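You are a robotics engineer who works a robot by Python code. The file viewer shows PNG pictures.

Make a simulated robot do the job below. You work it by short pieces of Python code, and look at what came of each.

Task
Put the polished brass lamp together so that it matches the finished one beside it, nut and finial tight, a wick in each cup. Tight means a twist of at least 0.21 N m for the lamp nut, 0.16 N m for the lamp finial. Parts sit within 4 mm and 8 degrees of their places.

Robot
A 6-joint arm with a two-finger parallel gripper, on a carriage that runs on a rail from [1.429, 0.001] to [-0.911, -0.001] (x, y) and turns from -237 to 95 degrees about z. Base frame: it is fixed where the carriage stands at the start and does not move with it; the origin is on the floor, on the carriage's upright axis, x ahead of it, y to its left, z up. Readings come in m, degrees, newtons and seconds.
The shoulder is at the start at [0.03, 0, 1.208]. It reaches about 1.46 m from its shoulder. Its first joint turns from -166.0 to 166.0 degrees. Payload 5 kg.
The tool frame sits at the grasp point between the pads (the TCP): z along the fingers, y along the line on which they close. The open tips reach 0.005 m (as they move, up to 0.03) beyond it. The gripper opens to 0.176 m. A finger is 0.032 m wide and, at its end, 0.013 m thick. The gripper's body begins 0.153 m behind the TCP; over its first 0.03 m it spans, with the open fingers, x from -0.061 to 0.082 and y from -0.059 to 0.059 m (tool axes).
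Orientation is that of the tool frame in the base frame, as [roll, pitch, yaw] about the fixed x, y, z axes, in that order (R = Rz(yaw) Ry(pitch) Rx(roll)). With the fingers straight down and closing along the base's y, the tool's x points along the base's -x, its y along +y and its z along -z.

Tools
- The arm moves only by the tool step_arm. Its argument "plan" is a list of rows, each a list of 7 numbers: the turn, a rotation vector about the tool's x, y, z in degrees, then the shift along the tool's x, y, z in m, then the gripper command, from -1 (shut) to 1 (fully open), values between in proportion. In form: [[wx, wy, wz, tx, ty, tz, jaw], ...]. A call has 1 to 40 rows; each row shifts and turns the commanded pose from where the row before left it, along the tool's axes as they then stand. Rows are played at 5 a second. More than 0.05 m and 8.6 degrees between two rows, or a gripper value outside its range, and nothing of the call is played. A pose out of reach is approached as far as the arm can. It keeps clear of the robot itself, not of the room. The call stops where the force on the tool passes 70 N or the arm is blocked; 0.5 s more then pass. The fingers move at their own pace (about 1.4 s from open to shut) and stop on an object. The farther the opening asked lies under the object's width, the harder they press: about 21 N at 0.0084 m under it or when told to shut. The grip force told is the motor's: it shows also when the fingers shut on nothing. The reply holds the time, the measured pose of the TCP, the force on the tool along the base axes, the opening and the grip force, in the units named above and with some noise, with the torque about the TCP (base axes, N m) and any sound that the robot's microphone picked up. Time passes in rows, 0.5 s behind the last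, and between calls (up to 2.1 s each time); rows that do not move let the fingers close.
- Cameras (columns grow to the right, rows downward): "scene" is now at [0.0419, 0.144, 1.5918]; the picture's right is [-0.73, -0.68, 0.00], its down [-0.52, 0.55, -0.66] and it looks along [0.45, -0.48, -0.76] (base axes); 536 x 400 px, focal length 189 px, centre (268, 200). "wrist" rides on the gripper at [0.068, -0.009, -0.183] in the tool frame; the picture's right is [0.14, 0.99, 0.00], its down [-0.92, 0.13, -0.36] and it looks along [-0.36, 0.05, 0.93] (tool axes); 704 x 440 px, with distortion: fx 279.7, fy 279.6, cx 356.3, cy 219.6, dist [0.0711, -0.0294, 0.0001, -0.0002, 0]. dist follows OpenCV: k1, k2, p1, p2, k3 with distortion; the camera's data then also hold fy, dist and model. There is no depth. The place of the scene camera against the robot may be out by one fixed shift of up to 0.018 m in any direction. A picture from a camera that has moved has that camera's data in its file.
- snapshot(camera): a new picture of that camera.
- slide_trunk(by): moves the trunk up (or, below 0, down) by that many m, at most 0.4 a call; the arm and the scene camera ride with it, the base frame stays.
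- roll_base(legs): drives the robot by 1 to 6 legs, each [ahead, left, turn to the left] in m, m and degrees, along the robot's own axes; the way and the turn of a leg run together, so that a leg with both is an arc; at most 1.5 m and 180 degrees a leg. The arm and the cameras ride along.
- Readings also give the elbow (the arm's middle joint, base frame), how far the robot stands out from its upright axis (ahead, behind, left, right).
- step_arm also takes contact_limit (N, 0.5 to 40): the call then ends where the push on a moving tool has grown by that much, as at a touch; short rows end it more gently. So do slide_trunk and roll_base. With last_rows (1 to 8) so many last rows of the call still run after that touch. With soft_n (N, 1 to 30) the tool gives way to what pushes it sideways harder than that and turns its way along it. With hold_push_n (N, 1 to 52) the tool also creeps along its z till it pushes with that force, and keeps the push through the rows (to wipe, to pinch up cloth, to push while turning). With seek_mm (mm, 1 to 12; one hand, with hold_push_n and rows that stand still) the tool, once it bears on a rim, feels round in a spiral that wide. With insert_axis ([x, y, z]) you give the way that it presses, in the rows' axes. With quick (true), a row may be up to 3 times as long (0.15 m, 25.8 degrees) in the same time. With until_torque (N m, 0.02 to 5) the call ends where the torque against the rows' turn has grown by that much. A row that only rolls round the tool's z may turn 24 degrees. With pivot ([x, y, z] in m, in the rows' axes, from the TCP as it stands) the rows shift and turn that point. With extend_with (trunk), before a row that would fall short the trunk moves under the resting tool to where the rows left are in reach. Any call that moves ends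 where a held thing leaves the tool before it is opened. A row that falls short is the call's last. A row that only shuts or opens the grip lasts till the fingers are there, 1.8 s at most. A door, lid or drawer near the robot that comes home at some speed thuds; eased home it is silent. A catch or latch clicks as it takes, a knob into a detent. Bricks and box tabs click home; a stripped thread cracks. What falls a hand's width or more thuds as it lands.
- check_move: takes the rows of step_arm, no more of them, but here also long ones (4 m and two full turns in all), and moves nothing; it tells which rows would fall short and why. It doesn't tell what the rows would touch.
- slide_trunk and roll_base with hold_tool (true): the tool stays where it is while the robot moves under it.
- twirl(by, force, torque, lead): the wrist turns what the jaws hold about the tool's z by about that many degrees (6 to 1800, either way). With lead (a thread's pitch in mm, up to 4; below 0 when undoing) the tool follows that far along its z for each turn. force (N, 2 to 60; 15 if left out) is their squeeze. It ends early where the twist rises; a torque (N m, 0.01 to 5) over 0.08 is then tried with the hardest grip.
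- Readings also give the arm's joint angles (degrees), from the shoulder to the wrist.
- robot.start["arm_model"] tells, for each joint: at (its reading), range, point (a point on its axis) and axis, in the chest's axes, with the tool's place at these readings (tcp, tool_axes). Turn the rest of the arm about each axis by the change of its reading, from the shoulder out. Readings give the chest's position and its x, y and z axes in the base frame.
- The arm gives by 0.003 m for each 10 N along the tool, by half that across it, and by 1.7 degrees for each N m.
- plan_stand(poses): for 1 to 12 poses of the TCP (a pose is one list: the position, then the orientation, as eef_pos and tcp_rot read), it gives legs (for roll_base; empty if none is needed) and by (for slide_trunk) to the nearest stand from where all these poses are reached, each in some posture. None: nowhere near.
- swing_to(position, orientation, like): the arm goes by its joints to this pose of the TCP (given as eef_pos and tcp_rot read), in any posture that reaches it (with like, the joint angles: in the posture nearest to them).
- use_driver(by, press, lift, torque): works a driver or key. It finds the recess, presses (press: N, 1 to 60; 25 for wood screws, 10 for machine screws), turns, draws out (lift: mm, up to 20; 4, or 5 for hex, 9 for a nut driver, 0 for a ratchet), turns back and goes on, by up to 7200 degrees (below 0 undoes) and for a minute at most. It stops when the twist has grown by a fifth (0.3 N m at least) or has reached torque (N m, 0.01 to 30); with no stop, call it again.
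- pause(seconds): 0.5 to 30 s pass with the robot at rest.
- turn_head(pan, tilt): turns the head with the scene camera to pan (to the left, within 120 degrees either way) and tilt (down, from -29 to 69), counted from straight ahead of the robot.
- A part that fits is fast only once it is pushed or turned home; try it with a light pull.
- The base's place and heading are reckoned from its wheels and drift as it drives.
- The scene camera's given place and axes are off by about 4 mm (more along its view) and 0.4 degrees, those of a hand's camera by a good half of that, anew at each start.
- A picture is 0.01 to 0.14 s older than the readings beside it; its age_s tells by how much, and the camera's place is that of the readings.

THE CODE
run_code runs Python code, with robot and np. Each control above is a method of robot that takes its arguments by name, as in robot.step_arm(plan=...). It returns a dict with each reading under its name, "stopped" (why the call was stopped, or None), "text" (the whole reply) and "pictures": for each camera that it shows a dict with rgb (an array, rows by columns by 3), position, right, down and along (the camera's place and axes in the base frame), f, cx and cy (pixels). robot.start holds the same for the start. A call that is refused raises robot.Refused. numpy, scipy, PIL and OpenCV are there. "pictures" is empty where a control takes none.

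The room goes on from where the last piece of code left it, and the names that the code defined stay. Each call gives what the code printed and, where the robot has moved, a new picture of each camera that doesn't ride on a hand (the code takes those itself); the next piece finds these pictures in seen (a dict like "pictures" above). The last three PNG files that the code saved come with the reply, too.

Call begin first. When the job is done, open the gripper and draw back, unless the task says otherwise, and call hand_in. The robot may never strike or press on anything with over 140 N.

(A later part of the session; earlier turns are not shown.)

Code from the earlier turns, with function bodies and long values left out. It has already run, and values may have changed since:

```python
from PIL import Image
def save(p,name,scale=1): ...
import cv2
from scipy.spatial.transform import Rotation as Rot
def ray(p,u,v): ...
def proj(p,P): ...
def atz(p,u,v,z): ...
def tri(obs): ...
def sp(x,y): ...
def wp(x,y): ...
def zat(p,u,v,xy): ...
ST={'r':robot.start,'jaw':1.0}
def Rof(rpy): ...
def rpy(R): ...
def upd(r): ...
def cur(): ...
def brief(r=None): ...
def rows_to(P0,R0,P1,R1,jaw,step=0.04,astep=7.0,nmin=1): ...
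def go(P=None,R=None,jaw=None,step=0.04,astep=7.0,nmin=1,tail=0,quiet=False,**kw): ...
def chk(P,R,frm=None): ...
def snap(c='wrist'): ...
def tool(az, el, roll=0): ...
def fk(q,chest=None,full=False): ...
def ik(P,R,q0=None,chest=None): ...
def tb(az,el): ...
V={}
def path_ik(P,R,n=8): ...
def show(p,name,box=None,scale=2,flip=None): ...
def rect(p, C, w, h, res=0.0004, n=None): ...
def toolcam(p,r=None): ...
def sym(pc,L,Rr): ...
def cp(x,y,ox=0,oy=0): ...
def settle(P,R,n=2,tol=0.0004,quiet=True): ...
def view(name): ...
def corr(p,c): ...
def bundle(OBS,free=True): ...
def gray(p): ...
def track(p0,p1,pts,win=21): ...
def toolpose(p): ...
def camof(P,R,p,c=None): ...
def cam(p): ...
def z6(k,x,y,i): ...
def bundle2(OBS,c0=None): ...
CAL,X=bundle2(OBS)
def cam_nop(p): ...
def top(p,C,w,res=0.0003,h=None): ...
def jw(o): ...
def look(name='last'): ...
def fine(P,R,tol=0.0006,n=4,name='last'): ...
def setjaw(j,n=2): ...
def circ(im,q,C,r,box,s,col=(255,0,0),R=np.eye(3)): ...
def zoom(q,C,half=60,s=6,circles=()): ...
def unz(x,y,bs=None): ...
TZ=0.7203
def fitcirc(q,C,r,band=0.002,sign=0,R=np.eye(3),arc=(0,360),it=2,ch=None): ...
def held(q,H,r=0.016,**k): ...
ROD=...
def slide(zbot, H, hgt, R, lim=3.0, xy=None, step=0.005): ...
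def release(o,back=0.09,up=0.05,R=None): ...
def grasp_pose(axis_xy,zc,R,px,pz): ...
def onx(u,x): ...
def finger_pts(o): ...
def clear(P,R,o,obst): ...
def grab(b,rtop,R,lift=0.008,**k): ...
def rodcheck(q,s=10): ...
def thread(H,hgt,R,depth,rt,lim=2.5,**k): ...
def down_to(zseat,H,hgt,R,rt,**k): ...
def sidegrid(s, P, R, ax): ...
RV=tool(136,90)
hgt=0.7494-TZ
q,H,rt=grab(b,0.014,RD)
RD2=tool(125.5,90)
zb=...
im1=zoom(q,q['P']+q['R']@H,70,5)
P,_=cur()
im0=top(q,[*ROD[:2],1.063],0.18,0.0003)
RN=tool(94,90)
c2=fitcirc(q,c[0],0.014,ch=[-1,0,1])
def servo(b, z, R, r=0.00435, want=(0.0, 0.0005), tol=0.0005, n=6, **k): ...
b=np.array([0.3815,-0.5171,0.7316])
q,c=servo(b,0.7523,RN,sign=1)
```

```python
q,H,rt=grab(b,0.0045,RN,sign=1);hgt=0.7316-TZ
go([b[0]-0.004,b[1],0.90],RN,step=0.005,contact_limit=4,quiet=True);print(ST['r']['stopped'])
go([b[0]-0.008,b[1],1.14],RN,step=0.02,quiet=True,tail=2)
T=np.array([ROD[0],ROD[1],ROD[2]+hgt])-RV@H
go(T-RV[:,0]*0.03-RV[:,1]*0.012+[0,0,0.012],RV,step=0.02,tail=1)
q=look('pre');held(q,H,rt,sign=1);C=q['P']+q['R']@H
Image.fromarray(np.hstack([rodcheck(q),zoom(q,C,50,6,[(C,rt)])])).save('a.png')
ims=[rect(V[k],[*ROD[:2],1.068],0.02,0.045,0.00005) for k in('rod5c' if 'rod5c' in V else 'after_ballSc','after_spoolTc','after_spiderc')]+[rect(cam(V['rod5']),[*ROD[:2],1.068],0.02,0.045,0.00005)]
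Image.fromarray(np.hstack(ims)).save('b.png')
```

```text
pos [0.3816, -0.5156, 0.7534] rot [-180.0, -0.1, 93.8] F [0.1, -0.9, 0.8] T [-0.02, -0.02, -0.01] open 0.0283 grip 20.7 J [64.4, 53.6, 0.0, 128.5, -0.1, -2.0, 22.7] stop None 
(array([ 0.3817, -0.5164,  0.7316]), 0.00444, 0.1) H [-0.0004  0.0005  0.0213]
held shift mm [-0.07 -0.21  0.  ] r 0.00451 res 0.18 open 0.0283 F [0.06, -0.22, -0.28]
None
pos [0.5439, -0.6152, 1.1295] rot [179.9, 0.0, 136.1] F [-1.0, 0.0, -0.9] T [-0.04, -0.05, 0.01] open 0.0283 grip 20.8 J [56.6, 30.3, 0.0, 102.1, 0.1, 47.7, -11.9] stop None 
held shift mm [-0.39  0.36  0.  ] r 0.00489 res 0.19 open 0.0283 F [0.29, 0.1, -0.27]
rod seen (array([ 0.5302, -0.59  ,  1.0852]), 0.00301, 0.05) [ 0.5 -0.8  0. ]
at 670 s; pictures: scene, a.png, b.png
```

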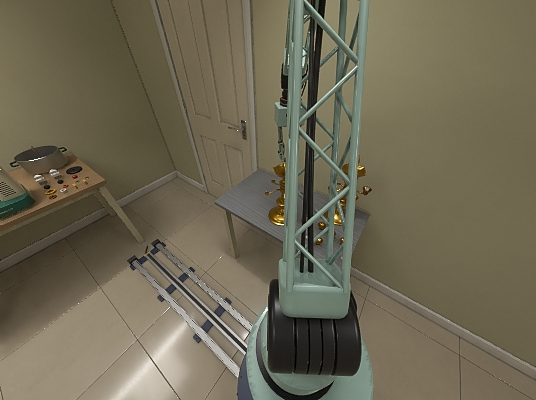

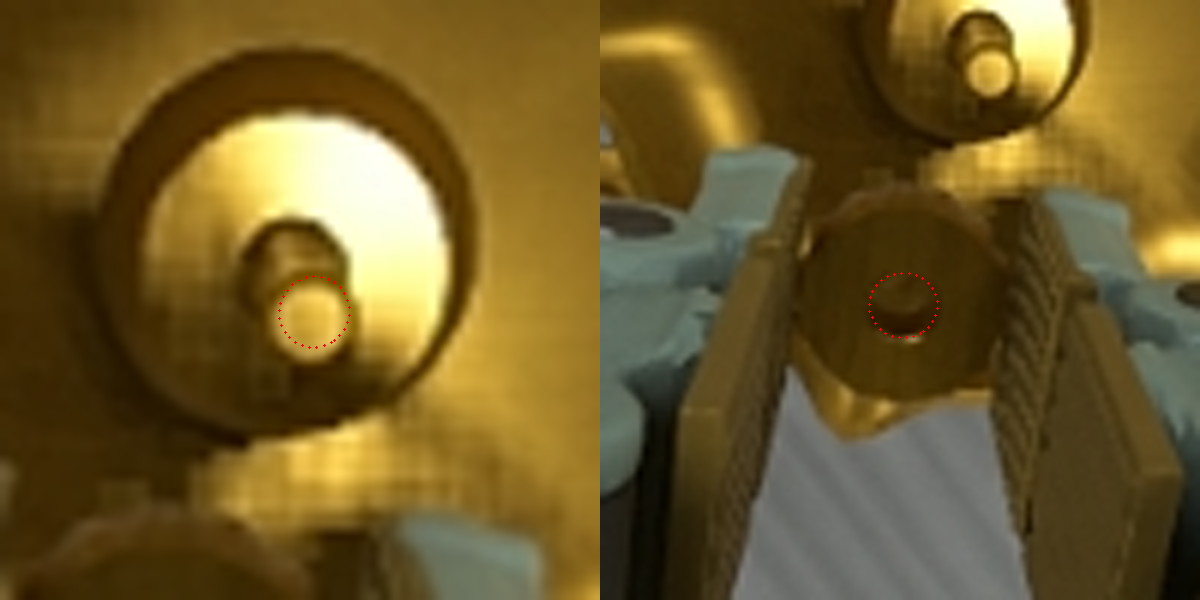

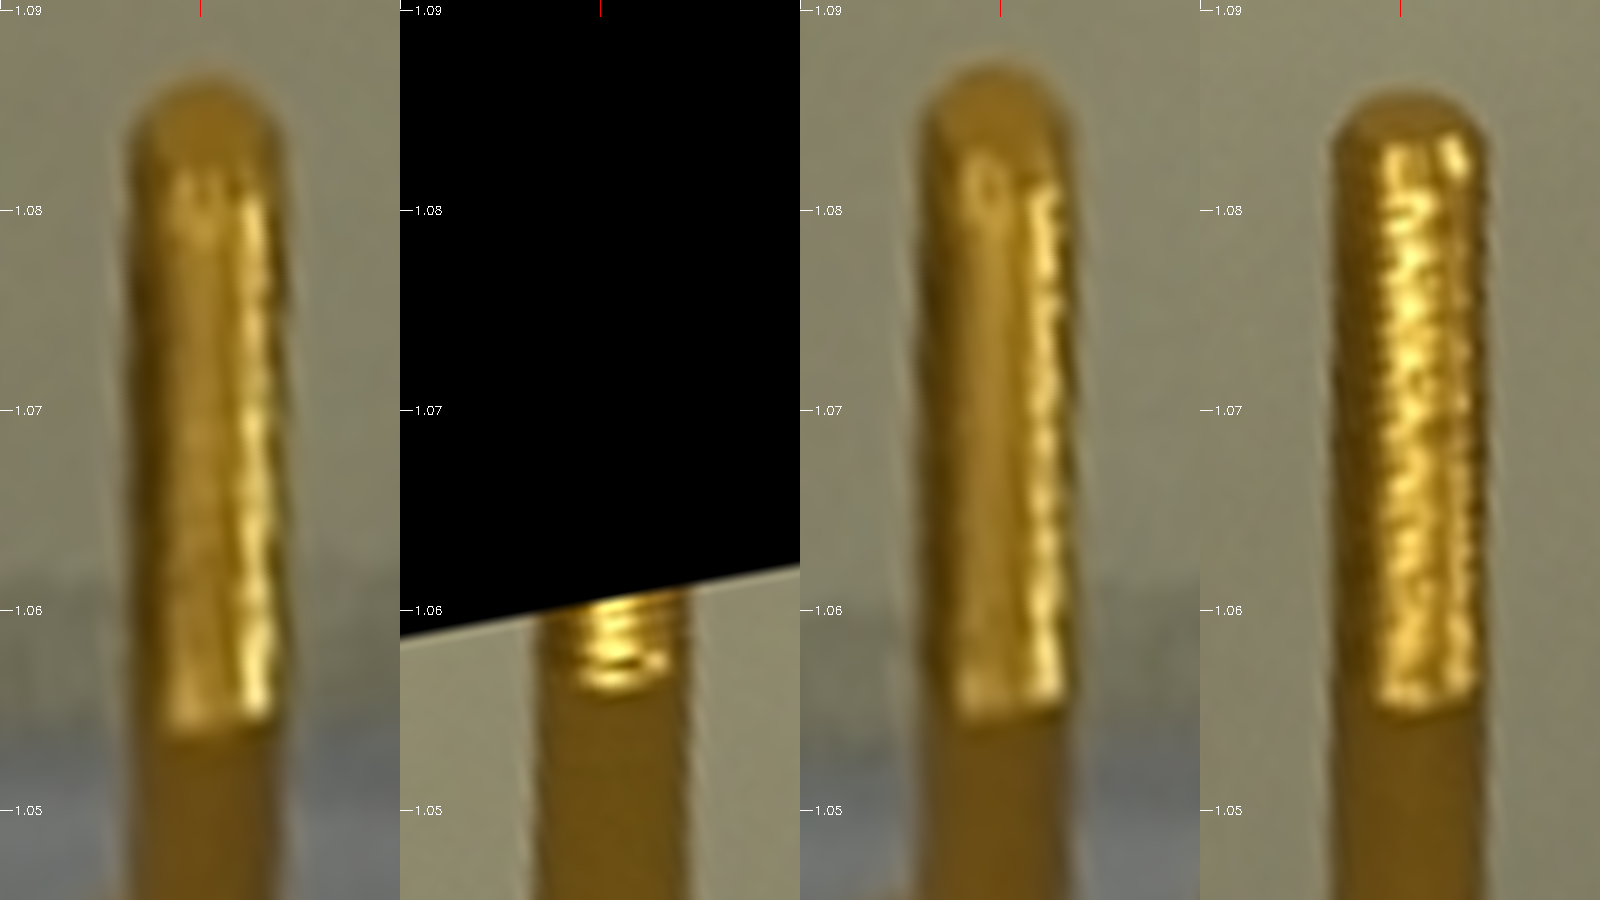

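```python
ROD[:2]=[0.5299,-0.5894]
T=np.array([ROD[0],ROD[1],ROD[2]+hgt])-RV@H
go(T+[0,0,0.008],RV,step=0.01,quiet=True)
q=fine(T+[0,0,0.003],RV,tol=0.0005,n=6)
im0=zoom(q,q['P']+q['R']@H,30,10,[(ROD,0.0029)])
q,st=slide(ROD[2]-0.008,H,hgt,RV,lim=3.0,step=0.001);print(ST['r']['text'])
Image.fromarray(np.hstack([im0,zoom(q,q['P']+q['R']@H,30,10,[(ROD,0.0029)])])).save('a.png')
```

```text
fine err mm [ 0.8 -1.1  0.8] deg 0.12 tries 6
bottom z 1.0827 xy err [ 0.3 -1.3] F [-0.13, 0.11, -0.67] open 0.0283 STOP []
time_s: 680.5
eef_pos: [0.5299, -0.5897, 1.1156]
tcp_rot: [179.9, -0.2, 136.1]
contact_force: [-0.6, 0.5, -0.8]
mean force: [-0.13, 0.11, -0.67]
wrist_torque: [-0.03, 0.02, 0.0]
opening: 0.0283
grip_force: 20.3
joint angles: [56.3, 29.1, 0.0, 106.5, 0.1, 44.5, -11.7]
elbow: [0.3248, -0.2922, 1.7572]
trunk travel left (down, up): [-0.175, 0.175]
robot x, y, heading: [0.0945, -0.0018, 0.7]
stands out: [1.566, 1.237, 0.339, 0.669]
chest position: [0.0949, -0.0008, 1.2081]
chest axes: [[0.9999, 0.0135, 0.0], [-0.0135, 0.9999, 0.0], [0.0, 0.0, 1.0]]
head pan, tilt: [-55.0, 42.0]
at 680 s; pictures: scene, a.png
```

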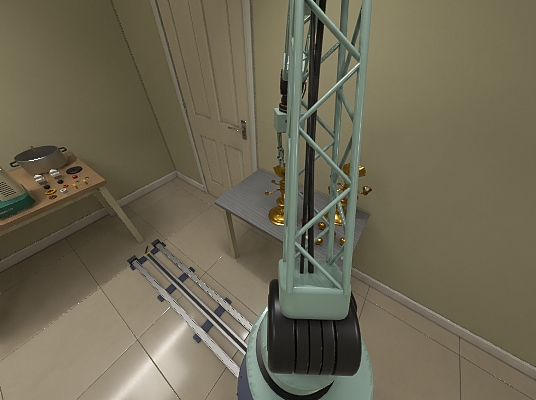

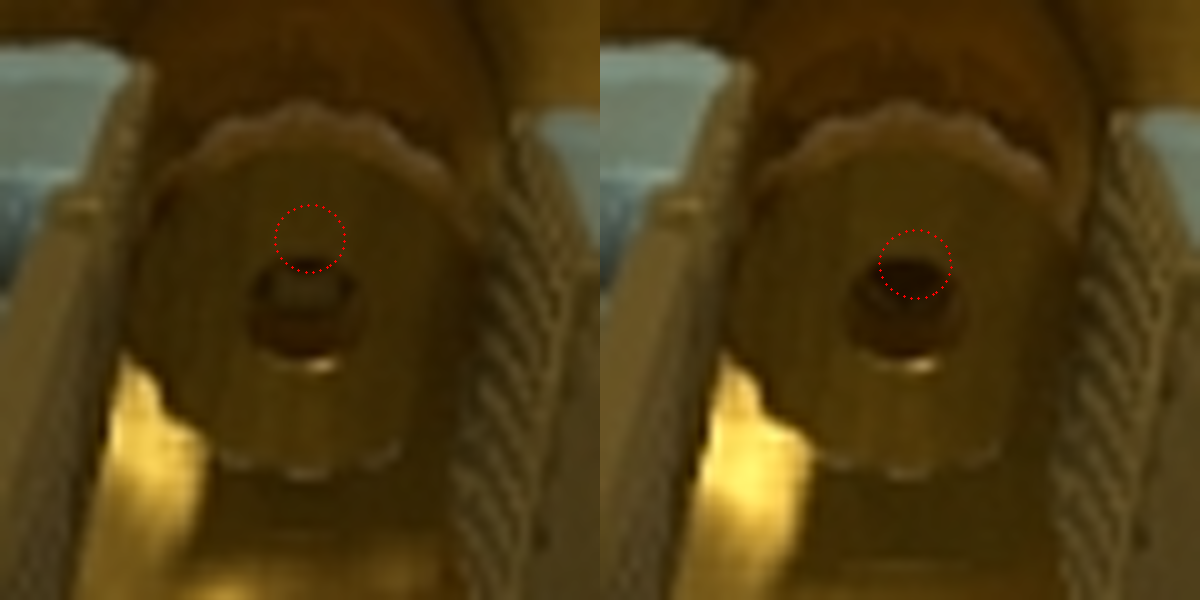

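```python
def nutinfo(tag=''):
    q=look();C=q['P']+q['R']@H
    print(tag,'bottom z %.4f'%(C[2]-hgt),'TCP-rod',np.round((q['P'][:2]-ROD[:2])*1e3,1),'tilt',np.round(np.degrees(q['R'][:2,2]),2),'F',ST['r']['mean force'],'T',ST['r']['wrist_torque'],'q6',ST['r']['joint angles'][6],'open',ST['r']['opening']);return q
def tail_text(r): print('|'.join(l for l in r['text'].split('\n') if not l.split(':')[0] in ('time_s','eef_pos','tcp_rot','elbow','trunk travel left (down, up)','robot x, y, heading','stands out','chest position','chest axes','head pan, tilt','joint angles')))
r=upd(robot.step_arm(plan=[[0,0,0,0,0,0,-1]]*5,hold_push_n=4));tail_text(r);nutinfo()
r=upd(robot.step_arm(plan=[[0,0,10,0,0,0,-1]]*17,hold_push_n=4,until_torque=0.12));tail_text(r);q=nutinfo()
Image.fromarray(zoom(q,q['P']+q['R']@H,50,8,[(ROD,0.0029)])).save('a.png')
```

```text
contact_force: [-0.4, 0.1, -0.8]|mean force: [0.02, 0.17, -0.71]|wrist_torque: [0.04, 0.02, 0.02]|opening: 0.0283|grip_force: 20.8|joints allow a turn about the tool's z of: [180.0, -160.0]
 bottom z 1.0764 TCP-rod [ 0.  -0.2] tilt [-0.03  0.11] F [-0.08, -0.26, -0.03] T [-0.03, 0.03, -0.01] q6 -11.7 open 0.0283
contact_force: [0.3, 0.0, 3.6]|wrist_torque: [0.02, 0.0, 0.03]|opening: 0.0283|grip_force: 20.3|joints allow a turn about the tool's z of: [10.0, -330.0]
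 bottom z 1.0630 TCP-rod [-0.1 -0.1] tilt [0.07 0.01] F [0.26, 0.08, 3.02] T [0.0, 0.01, 0.01] q6 158.7 open 0.0283
at 687 s; pictures: scene, a.png
```

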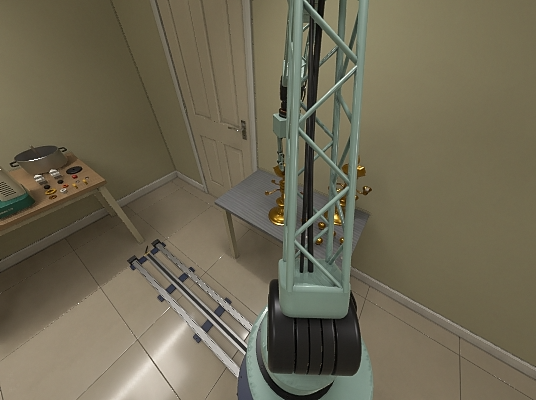

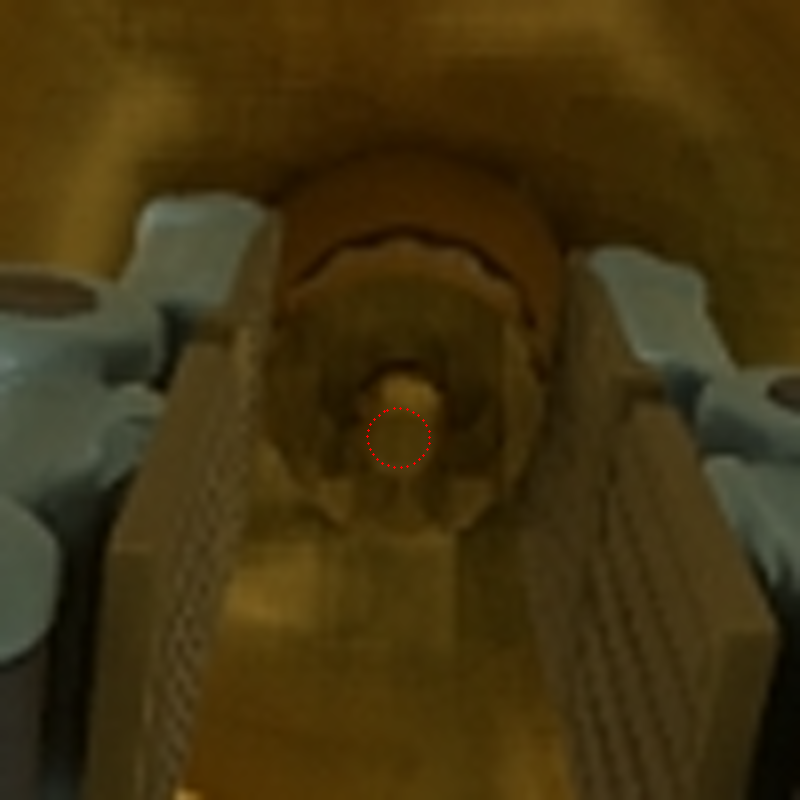

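```python
r=upd(robot.twirl(by=540,force=15,lead=1.25));print(r['text'])
ST['jaw']=jw(r['opening'])
q=nutinfo()
Image.fromarray(zoom(q,q['P']+q['R']@H,50,8,[(ROD,0.0029)])).save('a.png')
```

```text
time_s: 729.2
eef_pos: [0.5311, -0.5901, 1.0942]
tcp_rot: [-179.5, -0.3, 145.3]
contact_force: [0.3, 0.2, -0.8]
mean force: [0.1, 0.2, -0.62]
wrist_torque: [0.01, 0.01, 0.01]
opening: 0.0436
grip_force: 0.0
joint angles: [56.0, 30.4, 0.0, 107.5, -0.9, 42.1, -19.9]
elbow: [0.3338, -0.3007, 1.7443]
trunk travel left (down, up): [-0.175, 0.175]
robot x, y, heading: [0.0945, -0.0018, 0.7]
stands out: [1.566, 1.237, 0.339, 0.666]
chest position: [0.0949, -0.0008, 1.2081]
chest axes: [[0.9999, 0.0135, 0.0], [-0.0135, 0.9999, 0.0], [0.0, 0.0, 1.0]]
head pan, tilt: [-55.0, 42.0]
fingers rolled: 540.0
strokes: 5
 bottom z 1.0609 TCP-rod [ 0.7 -0.7] tilt [-0.57 -0.29] F [0.0, 0.06, 0.12] T [-0.01, 0.0, 0.05] q6 -19.9 open 0.0436
at 730 s; pictures: scene, a.png
```

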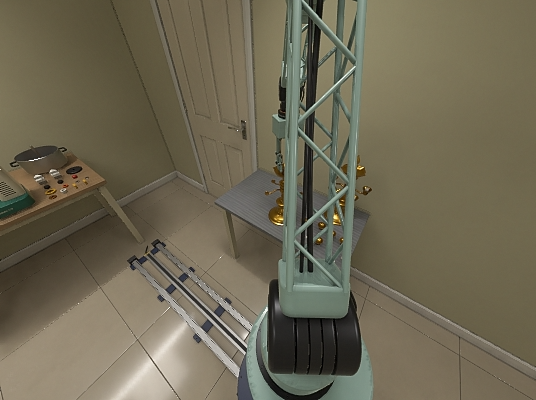

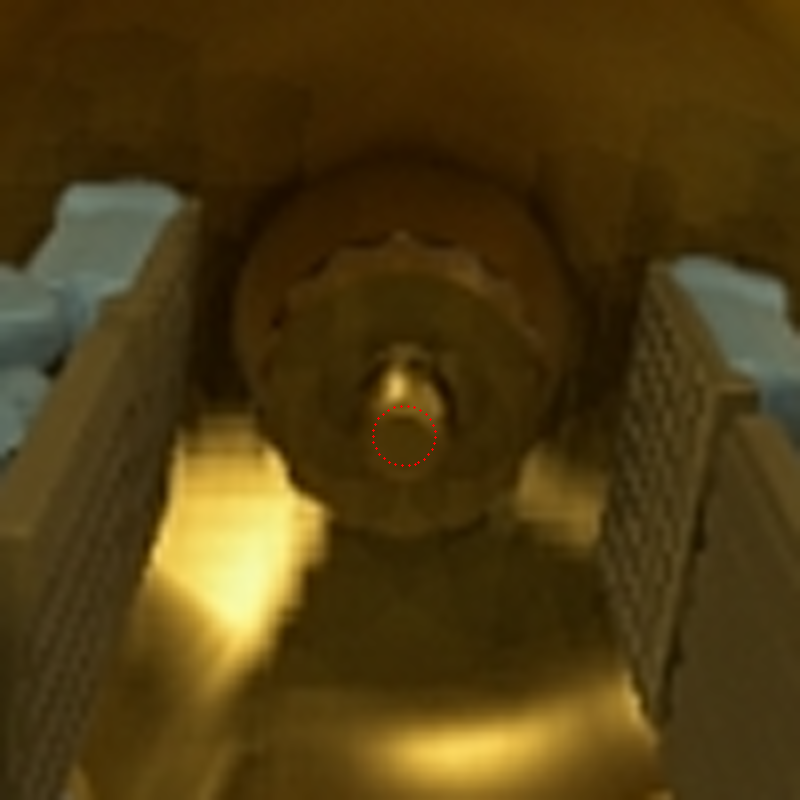

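```python
r=upd(robot.twirl(by=720,force=15,lead=1.25,torque=0.28));print(r['text'])
ST['jaw']=jw(r['opening'])
q=nutinfo()
Image.fromarray(np.hstack([zoom(q,q['P']+q['R']@H,50,7,[(ROD,0.0029)]),top(q,[*ROD[:2],1.063],0.21,0.0003)])).save('a.png')
```

```text
time_s: 774.9
eef_pos: [0.5298, -0.5887, 1.0896]
tcp_rot: [-179.4, 0.2, 144.8]
contact_force: [-0.5, 0.0, 0.4]
mean force: [-0.15, 0.09, -0.13]
wrist_torque: [0.03, 0.01, 0.03]
opening: 0.0436
grip_force: 0.1
joint angles: [56.0, 30.4, 0.0, 108.1, -0.8, 41.1, -19.4]
elbow: [0.3338, -0.3012, 1.7453]
trunk travel left (down, up): [-0.175, 0.175]
robot x, y, heading: [0.0945, -0.0018, 0.7]
stands out: [1.566, 1.237, 0.339, 0.665]
chest position: [0.0949, -0.0008, 1.2081]
chest axes: [[0.9999, 0.0135, 0.0], [-0.0135, 0.9999, 0.0], [0.0, 0.0, 1.0]]
head pan, tilt: [-55.0, 42.0]
fingers rolled: 720.0
strokes: 6
 bottom z 1.0571 TCP-rod [0.2 0.1] tilt [-0.16 -0.63] F [-0.15, 0.15, -0.26] T [-0.03, -0.02, 0.0] q6 -19.4 open 0.0436
at 775 s; pictures: scene, a.png
```

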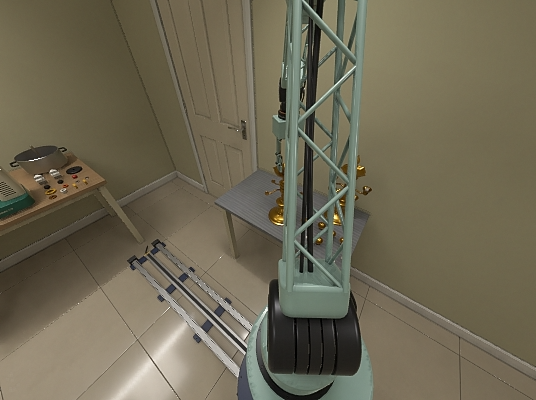

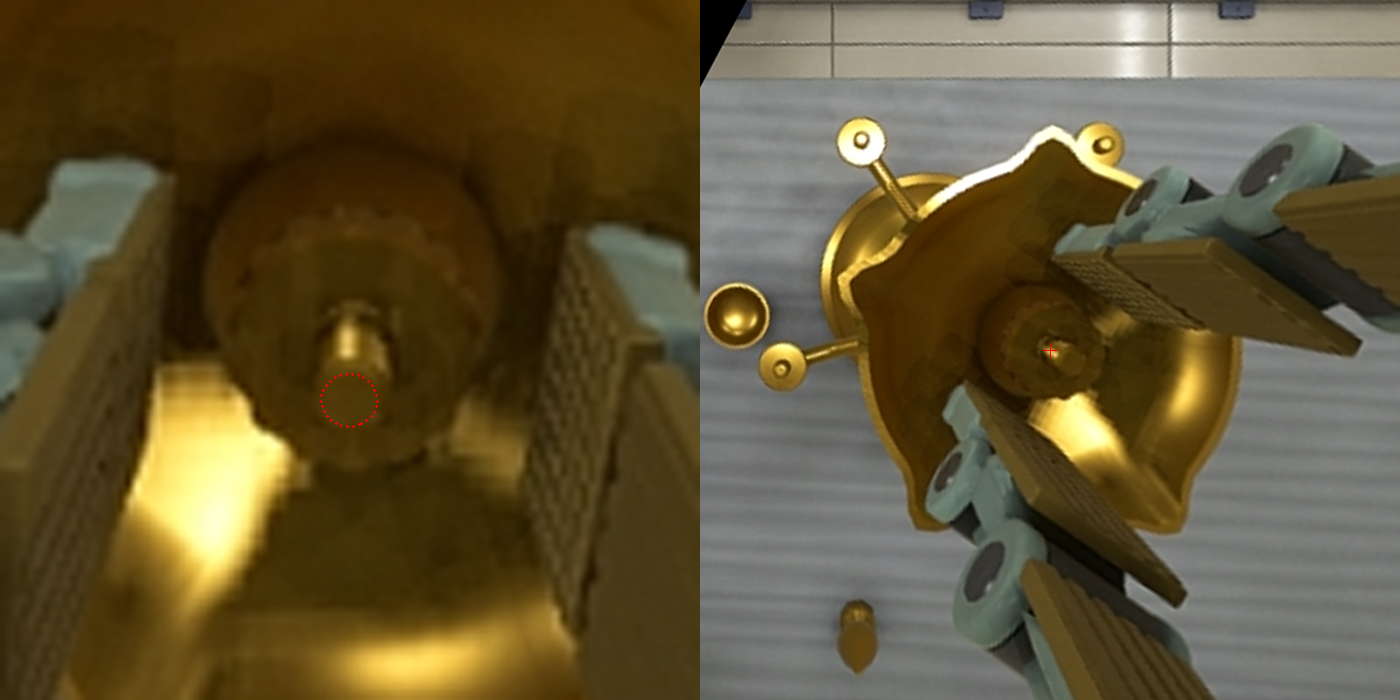

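```python
Rn=tool(145,90)
Tn=np.array([ROD[0],ROD[1],1.0928])
go(Tn,Rn,step=0.002,quiet=True);q=fine(Tn,Rn,tol=0.0006,n=4)
def nutpol(q,z=1.0712):
    return top(q,[*ROD[:2],z],0.04,0.0001)
ims=[nutpol(q)]
setjaw(-1,3);nutinfo('closed')
for i in range(3):
    r=upd(robot.step_arm(plan=[[0,0,2,0,0,0,-1]]*4+[[0,0,0,0,0,0,-1]]*2,until_torque=0.25));print(r['stopped'],r['wrist_torque'])
    q=nutinfo();ims.append(nutpol(q))
Image.fromarray(np.clip(np.hstack(ims).astype(float)*2,0,255).astype(np.uint8)).save('a.png')
```

```text
fine err mm [ 0.4 -1.1 -0.3] deg 0.41 tries 4
pos [0.5301, -0.5911, 1.0928] rot [180.0, 0.2, 145.3] F [-0.6, -0.4, -0.3] T [-0.01, 0.0, 0.03] open 0.0283 grip 20.5 J [56.4, 30.3, 0.0, 107.8, 0.2, 41.7, -21.1] stop None 
closed bottom z 1.0599 TCP-rod [ 0.3 -1.4] tilt [ 0.2  -0.13] F [-0.69, -1.12, 0.05] T [-0.02, 0.01, -0.02] q6 -21.1 open 0.0283
None [0.0, -0.01, 0.01]
 bottom z 1.0610 TCP-rod [-0.8 -0.1] tilt [ 0.22 -0.1 ] F [0.13, -0.02, -0.01] T [-0.02, 0.01, 0.03] q6 -12.7 open 0.0283
None [-0.01, -0.01, 0.04]
 bottom z 1.0609 TCP-rod [-0.1 -0.2] tilt [ 0.19 -0.09] F [0.42, 0.03, -0.13] T [-0.01, 0.02, -0.05] q6 -4.8 open 0.0283
None [-0.06, -0.05, 0.01]
 bottom z 1.0608 TCP-rod [ 0.1 -0.3] tilt [ 0.13 -0.08] F [2.19, -3.07, -0.15] T [-0.05, -0.06, 0.03] q6 3.2 open 0.0283
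at 788 s; pictures: scene, a.png
```

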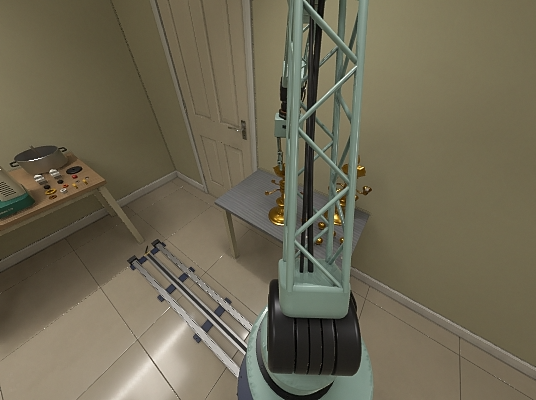

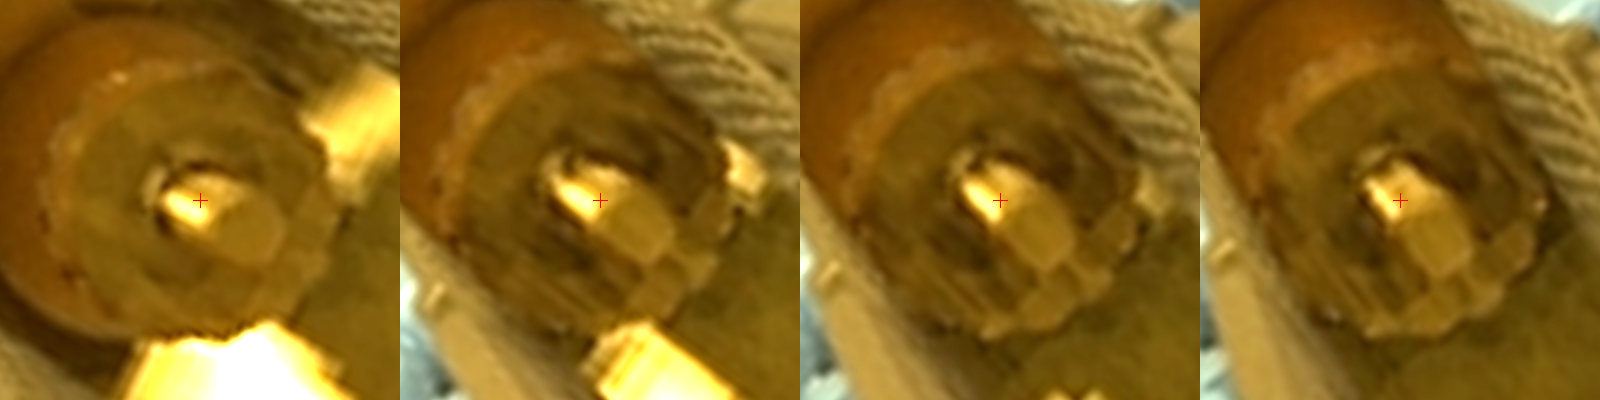

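```python
q0=look();P0=q0['P']
r=upd(robot.step_arm(plan=[[0,0,0,0,0,-0.0005,-1]]*8+[[0,0,0,0,0,0,-1]]*2,contact_limit=4));tail_text(r)
q=nutinfo()
Image.fromarray(np.clip(np.hstack([zoom(q0,P0+q0['R']@H,35,10),zoom(q,q['P']+q['R']@H,35,10)]).astype(float)*1.8,0,255).astype(np.uint8)).save('a.png')
```

```text
contact_force: [0.4, -0.3, 0.2]|wrist_torque: [-0.03, -0.01, 0.01]|opening: 0.0283|grip_force: 20.7|joints allow a turn about the tool's z of: [170.0, -170.0]|stopped in row 5: the force on the tool changed by as much as was asked; the commanded pose now lies on the row's line, as far along as the tool got
 bottom z 1.0602 TCP-rod [-0.2 -0.4] tilt [ 0.04 -0.  ] F [-1.11, -1.58, 0.19] T [-0.01, -0.02, 0.01] q6 3.3 open 0.0283
at 790 s; pictures: scene, a.png
```

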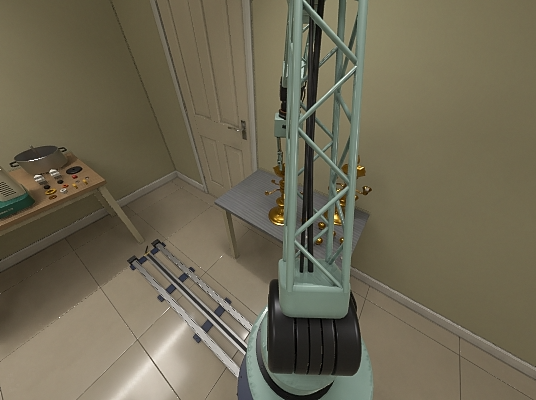

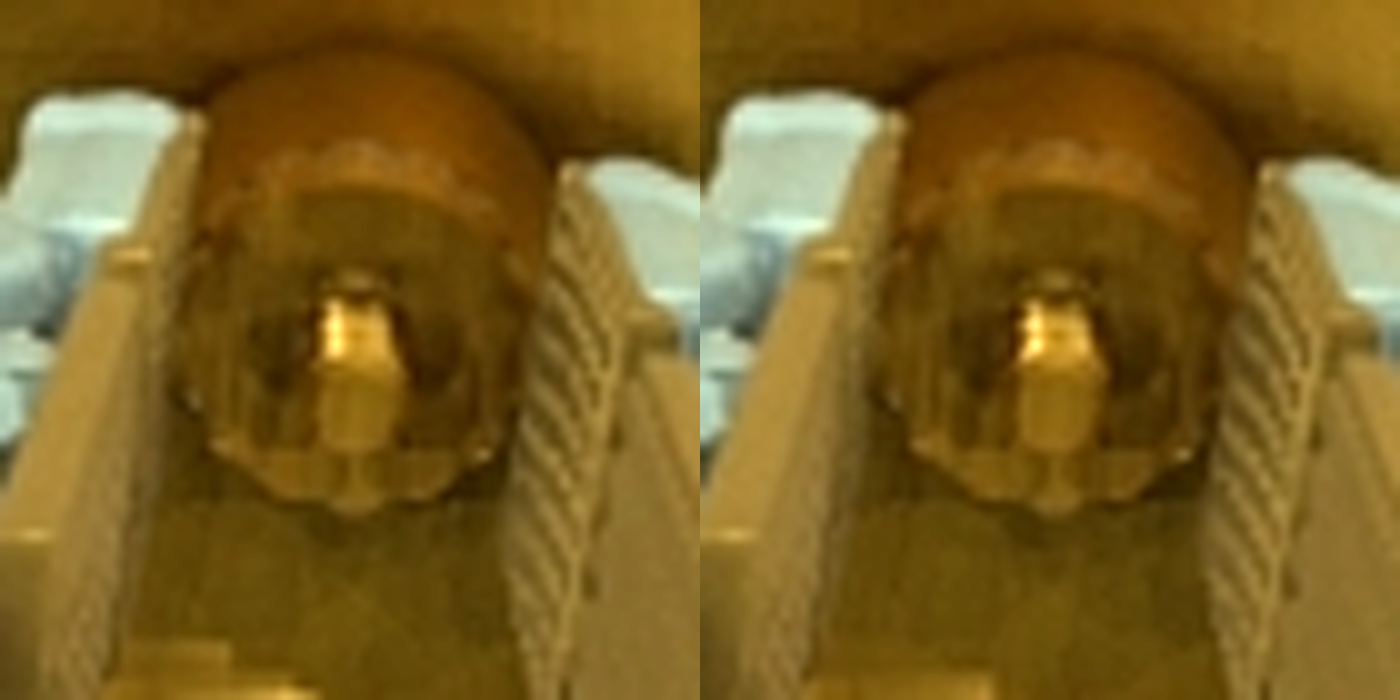

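```python
r=upd(robot.twirl(by=360,force=25,lead=1.25,torque=0.28));tail_text(r)
ST['jaw']=jw(r['opening'])
q=nutinfo()
Image.fromarray(np.hstack([zoom(q,q['P']+q['R']@H,50,7,[(ROD,0.0029)]),top(q,[*ROD[:2],1.063],0.21,0.0003)])).save('a.png')
```

```text
contact_force: [0.3, 0.2, 0.3]|mean force: [0.24, 0.01, -0.05]|wrist_torque: [0.02, 0.01, 0.0]|opening: 0.0438|grip_force: 0.0|fingers rolled: 360.0|strokes: 4
 bottom z 1.0589 TCP-rod [ 0.2 -1.6] tilt [0.13 0.02] F [-0.09, -0.01, -0.27] T [0.0, 0.0, -0.02] q6 2.9 open 0.0438
at 820 s; pictures: scene, a.png
```

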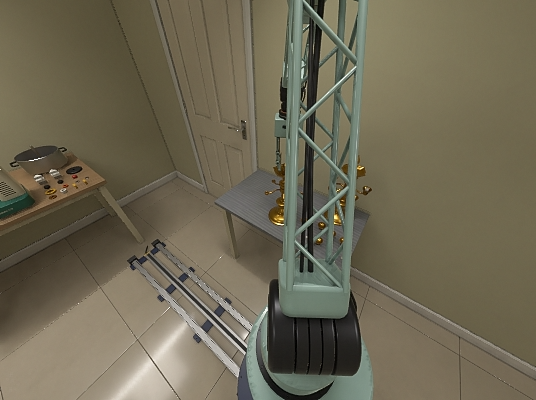

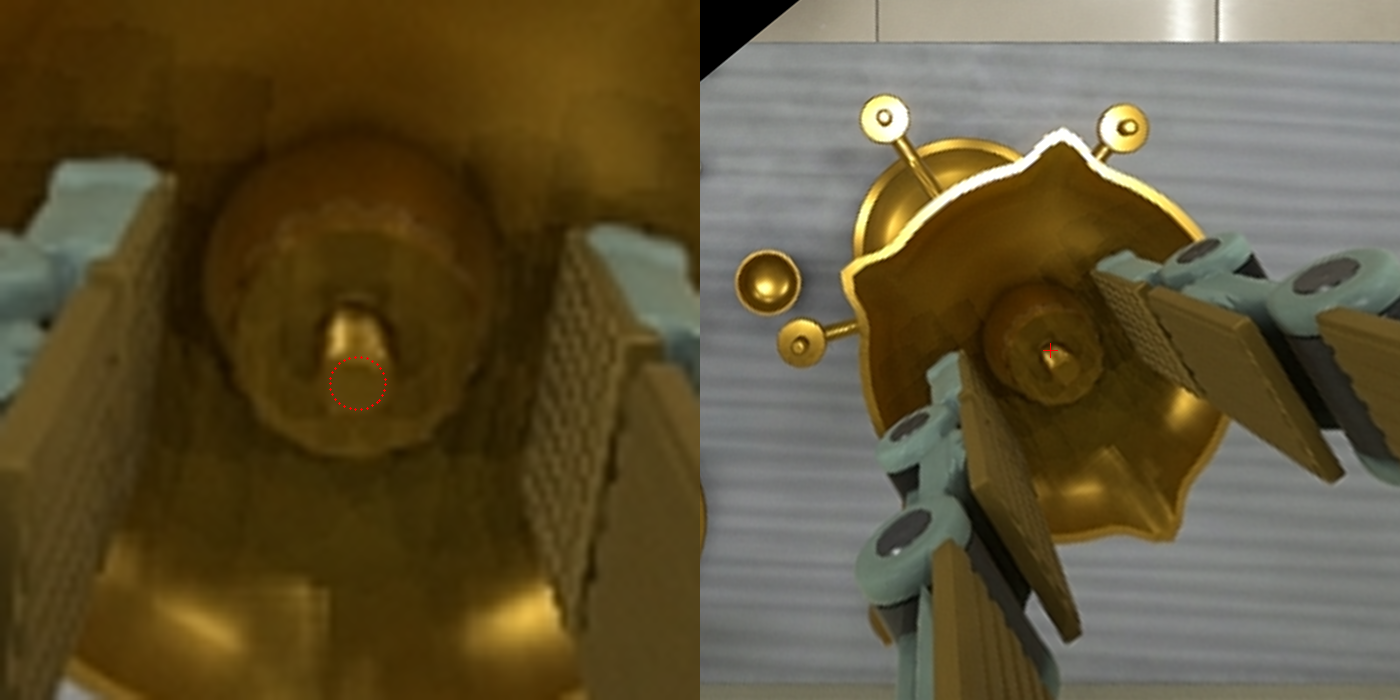

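```python
P,R=cur();go(P+[0,0,0.03],step=0.005,contact_limit=3.5,quiet=True)
go([P[0],P[1]+0.03,1.20],jaw=1,quiet=True,tail=2)
go([0.55,-0.54,1.20],tool(-135,90),quiet=True,tail=1)
go([0.54,-0.55,1.17],tool(-95,45),quiet=True,tail=2)
path_ik([0.53,-0.60,1.10],tool(-95,5),3)
go([0.53,-0.585,1.105],tool(-95,5),step=0.02,tail=1);q=look('side1')
Image.fromarray(np.clip(rect(q,[*ROD[:2],1.06],0.10,0.09,0.0001).astype(float)*1.3,0,255).astype(np.uint8)).save('a.png');show(q,'b.png')
```

```text
[  33.    28.1    0.   135.6 -107.3   52.   -18.4] 0.0
[  31.5   37.8    0.   138.1 -115.2   69.9   -3.9] 0.0
[  31.8   48.9    0.   137.6 -117.1   87.9    5.8] 0.0
pos [0.5301, -0.5857, 1.1038] rot [-178.8, -84.6, -96.3] F [0.3, -0.5, -0.2] T [0.01, -0.02, 0.0] open 0.1757 grip 0.0 J [31.3, 48.2, 0.0, 138.5, -115.9, 87.6, 6.1] stop None
at 831 s; pictures: scene, a.png, b.png
```

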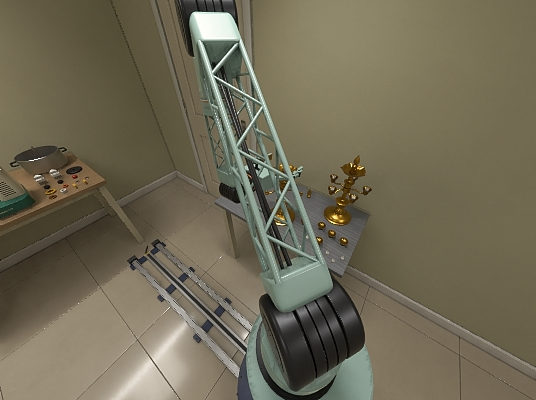

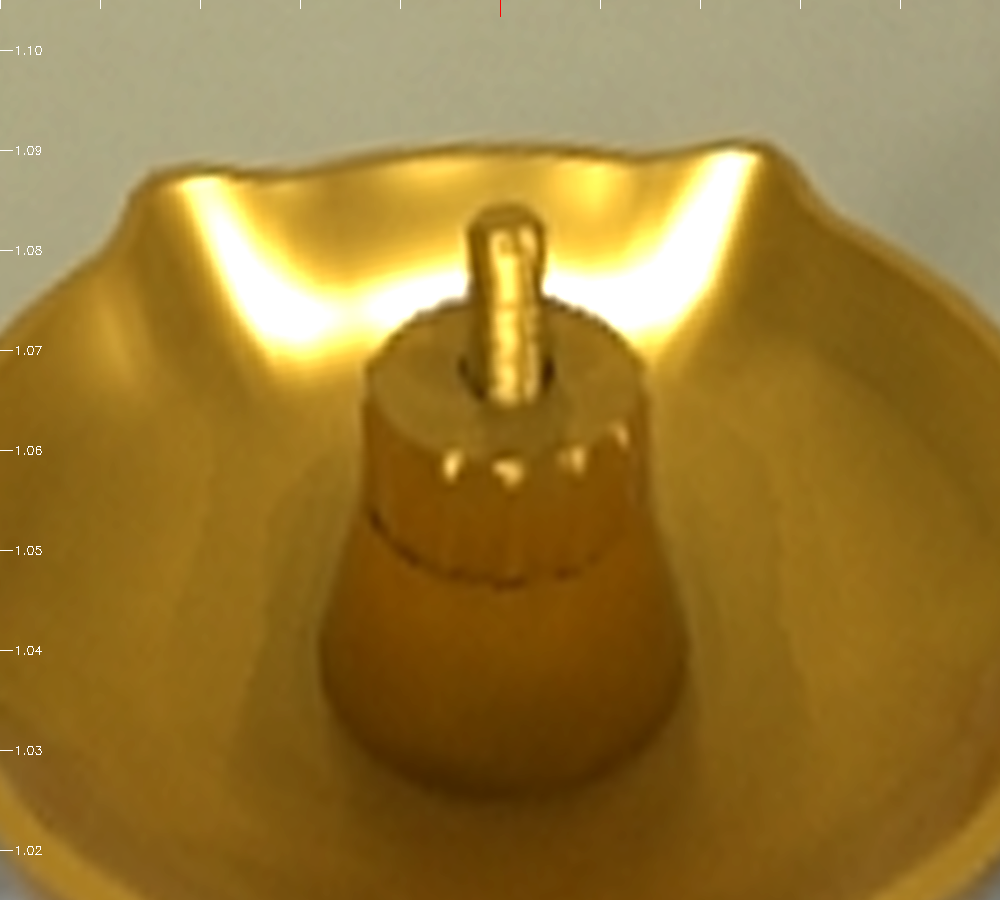

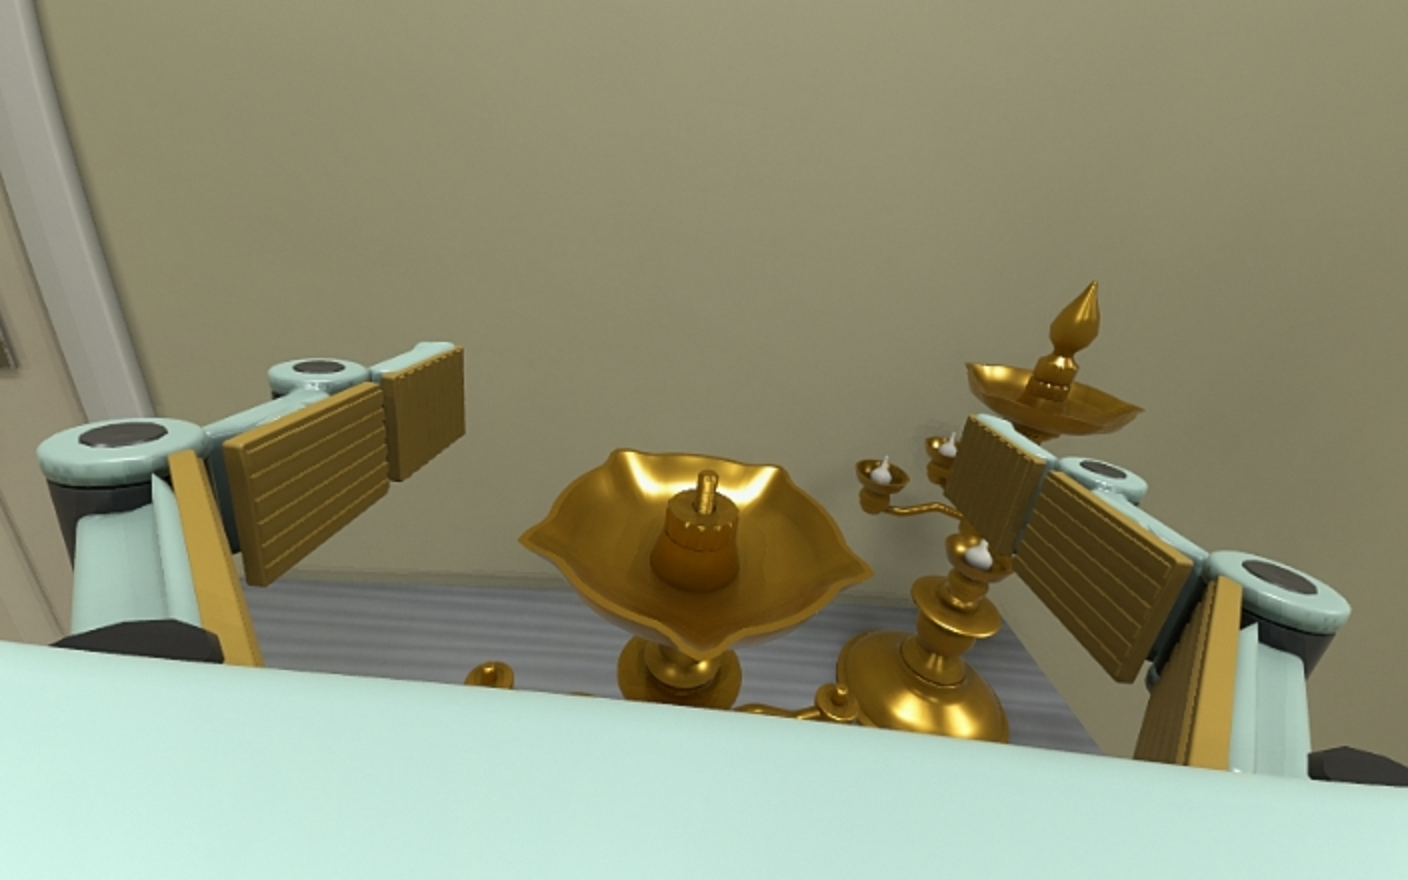

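```python
go([0.54,-0.55,1.17],tool(-95,45),step=0.02,quiet=True,tail=1)
go([0.54,-0.57,1.20],tool(-135,90),quiet=True,jaw=jw(0.044),tail=2)
Rn=tool(-135,90);Tn=np.array([ROD[0],ROD[1],1.0915])
go(Tn+[0,0,0.035],Rn,step=0.02,quiet=True);q=fine(Tn+[0,0,0.03],Rn,tol=0.001,n=2)
print(fitcirc(q,[*ROD[:2],1.0703],0.014))
go(Tn,Rn,step=0.003,contact_limit=3,quiet=True);q=fine(Tn,Rn,tol=0.0007,n=4)
setjaw(-1,3);q=nutinfo('closed');ims=[zoom(q,q['P']+q['R']@H,30,6)]
for i in range(6):
    r=upd(robot.step_arm(plan=[[0,0,3,0,0,0.00001,-1]]*8+[[0,0,0,0,0,0,-1]]*2,until_torque=0.22));print(r['stopped'],r['wrist_torque'])
    q=nutinfo()
    if i%2: ims.append(zoom(q,q['P']+q['R']@H,30,6))
    if r['stopped'] or abs(r['wrist_torque'][2])>0.2: break
Image.fromarray(np.clip(np.hstack(ims).astype(float)*1.8,0,255).astype(np.uint8)).save('a.png')
```

```text
fine err mm [-1.5  0.6  0. ] deg 0.37 tries 2
(array([ 0.5289, -0.5893,  1.0703]), 0.0135, 0.17)
fine err mm [-0.2  0.3  0.4] deg 0.39 tries 0
pos [0.5298, -0.5887, 1.0913] rot [-179.8, 0.3, -135.3] F [1.0, -0.5, -0.5] T [0.04, -0.03, 0.02] open 0.0288 grip 20.9 J [56.4, 30.4, 0.0, 107.9, 0.4, 41.5, -100.6] stop None 
closed bottom z 1.0590 TCP-rod [0.2 0.9] tilt [0.4  0.03] F [0.53, -1.04, -0.01] T [-0.01, -0.02, 0.04] q6 -100.6 open 0.0288
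stopped in row 3: the torque grew by the amount asked; the commanded pose is now the measured one [0.01, -0.02, -0.03]
 bottom z 1.0588 TCP-rod [0.2 1.1] tilt [0.34 0.03] F [-0.05, -0.42, 0.04] T [0.01, -0.01, -0.04] q6 -97.9 open 0.0288
at 846 s; pictures: scene, a.png
```

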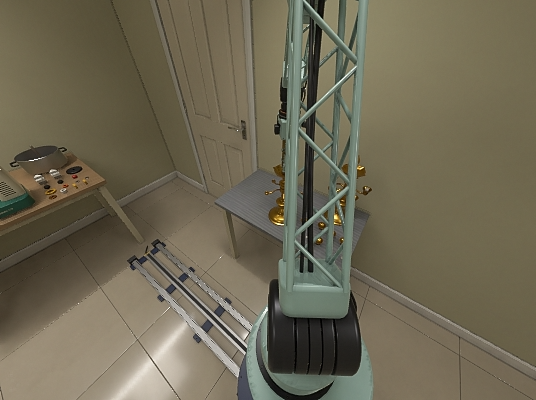

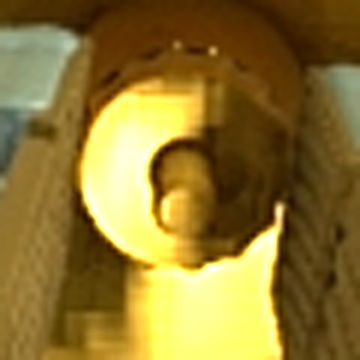

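```python
r=upd(robot.step_arm(plan=[[0,0,1,0,0,0,-1]]*30,until_torque=0.30));tail_text(r);print(r['joint angles'])
q=nutinfo()
Image.fromarray(np.hstack([zoom(q,q['P']+q['R']@H,50,7,[(ROD,0.0029)]),top(q,[*ROD[:2],1.063],0.21,0.0003)])).save('a.png')
```

```text
contact_force: [0.6, -2.4, 0.3]|wrist_torque: [-0.16, -0.02, 0.1]|opening: 0.0288|grip_force: 20.7|joints allow a turn about the tool's z of: [240.0, -100.0]
[56.4, 30.3, 0.0, 108.0, 0.5, 41.3, -68.1]
 bottom z 1.0588 TCP-rod [0.8 0.5] tilt [ 0.49 -0.13] F [2.13, -2.77, 0.3] T [-0.1, -0.04, 0.08] q6 -68.0 open 0.0288
at 855 s; pictures: scene, a.png
```

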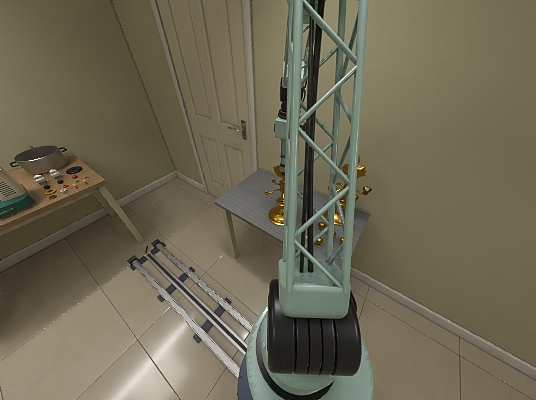

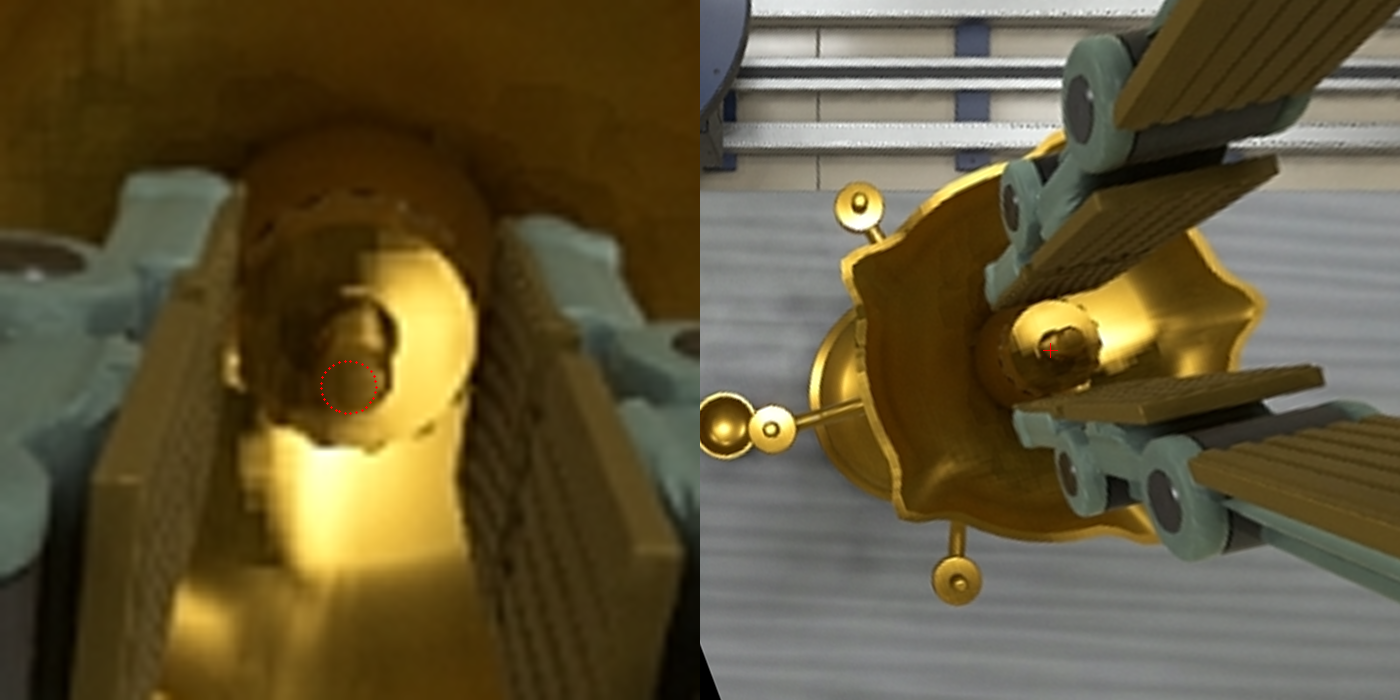

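```python
def meanT(n=6):
    A=[]
    for i in range(n):
        r=upd(robot.pause(seconds=0.5));A.append(r['wrist_torque'])
    return np.round(np.mean(A,0),3)
def raw(q,box=(332,188,382,238),s=7): return cv2.resize(q['rgb'][box[1]:box[3],box[0]:box[2]],None,fx=s,fy=s,interpolation=cv2.INTER_CUBIC)
print(meanT());ims=[raw(look())]
for i in range(3):
    r=upd(robot.step_arm(plan=[[0,0,1,0,0,0,-1]]*4,until_torque=0.3));print(r['stopped'],r['wrist_torque'],meanT())
    q=nutinfo();ims.append(raw(q))
Image.fromarray(np.clip(255*(np.hstack(ims)/255.)**0.7*1.3,0,255).astype(np.uint8)).save('a.png')
```

```text
[-0.108 -0.073  0.078]
None [-0.05, 0.01, 0.09] [-0.037  0.005  0.058]
 bottom z 1.0589 TCP-rod [ 0.5 -0.1] tilt [ 0.28 -0.15] F [-0.67, -0.19, -0.13] T [-0.06, -0.01, 0.05] q6 -63.8 open 0.0288
None [-0.02, 0.02, 0.09] [0.    0.01  0.053]
 bottom z 1.0586 TCP-rod [ 0.2 -0.2] tilt [ 0.33 -0.25] F [-0.24, -0.28, 0.18] T [-0.04, 0.0, 0.07] q6 -59.8 open 0.0288
None [-0.06, 0.01, 0.02] [-0.042 -0.027  0.   ]
 bottom z 1.0591 TCP-rod [-0.1 -0.4] tilt [ 0.2  -0.01] F [1.69, -4.07, 0.02] T [-0.07, -0.05, -0.01] q6 -55.4 open 0.0288
at 873 s; pictures: scene, a.png
```

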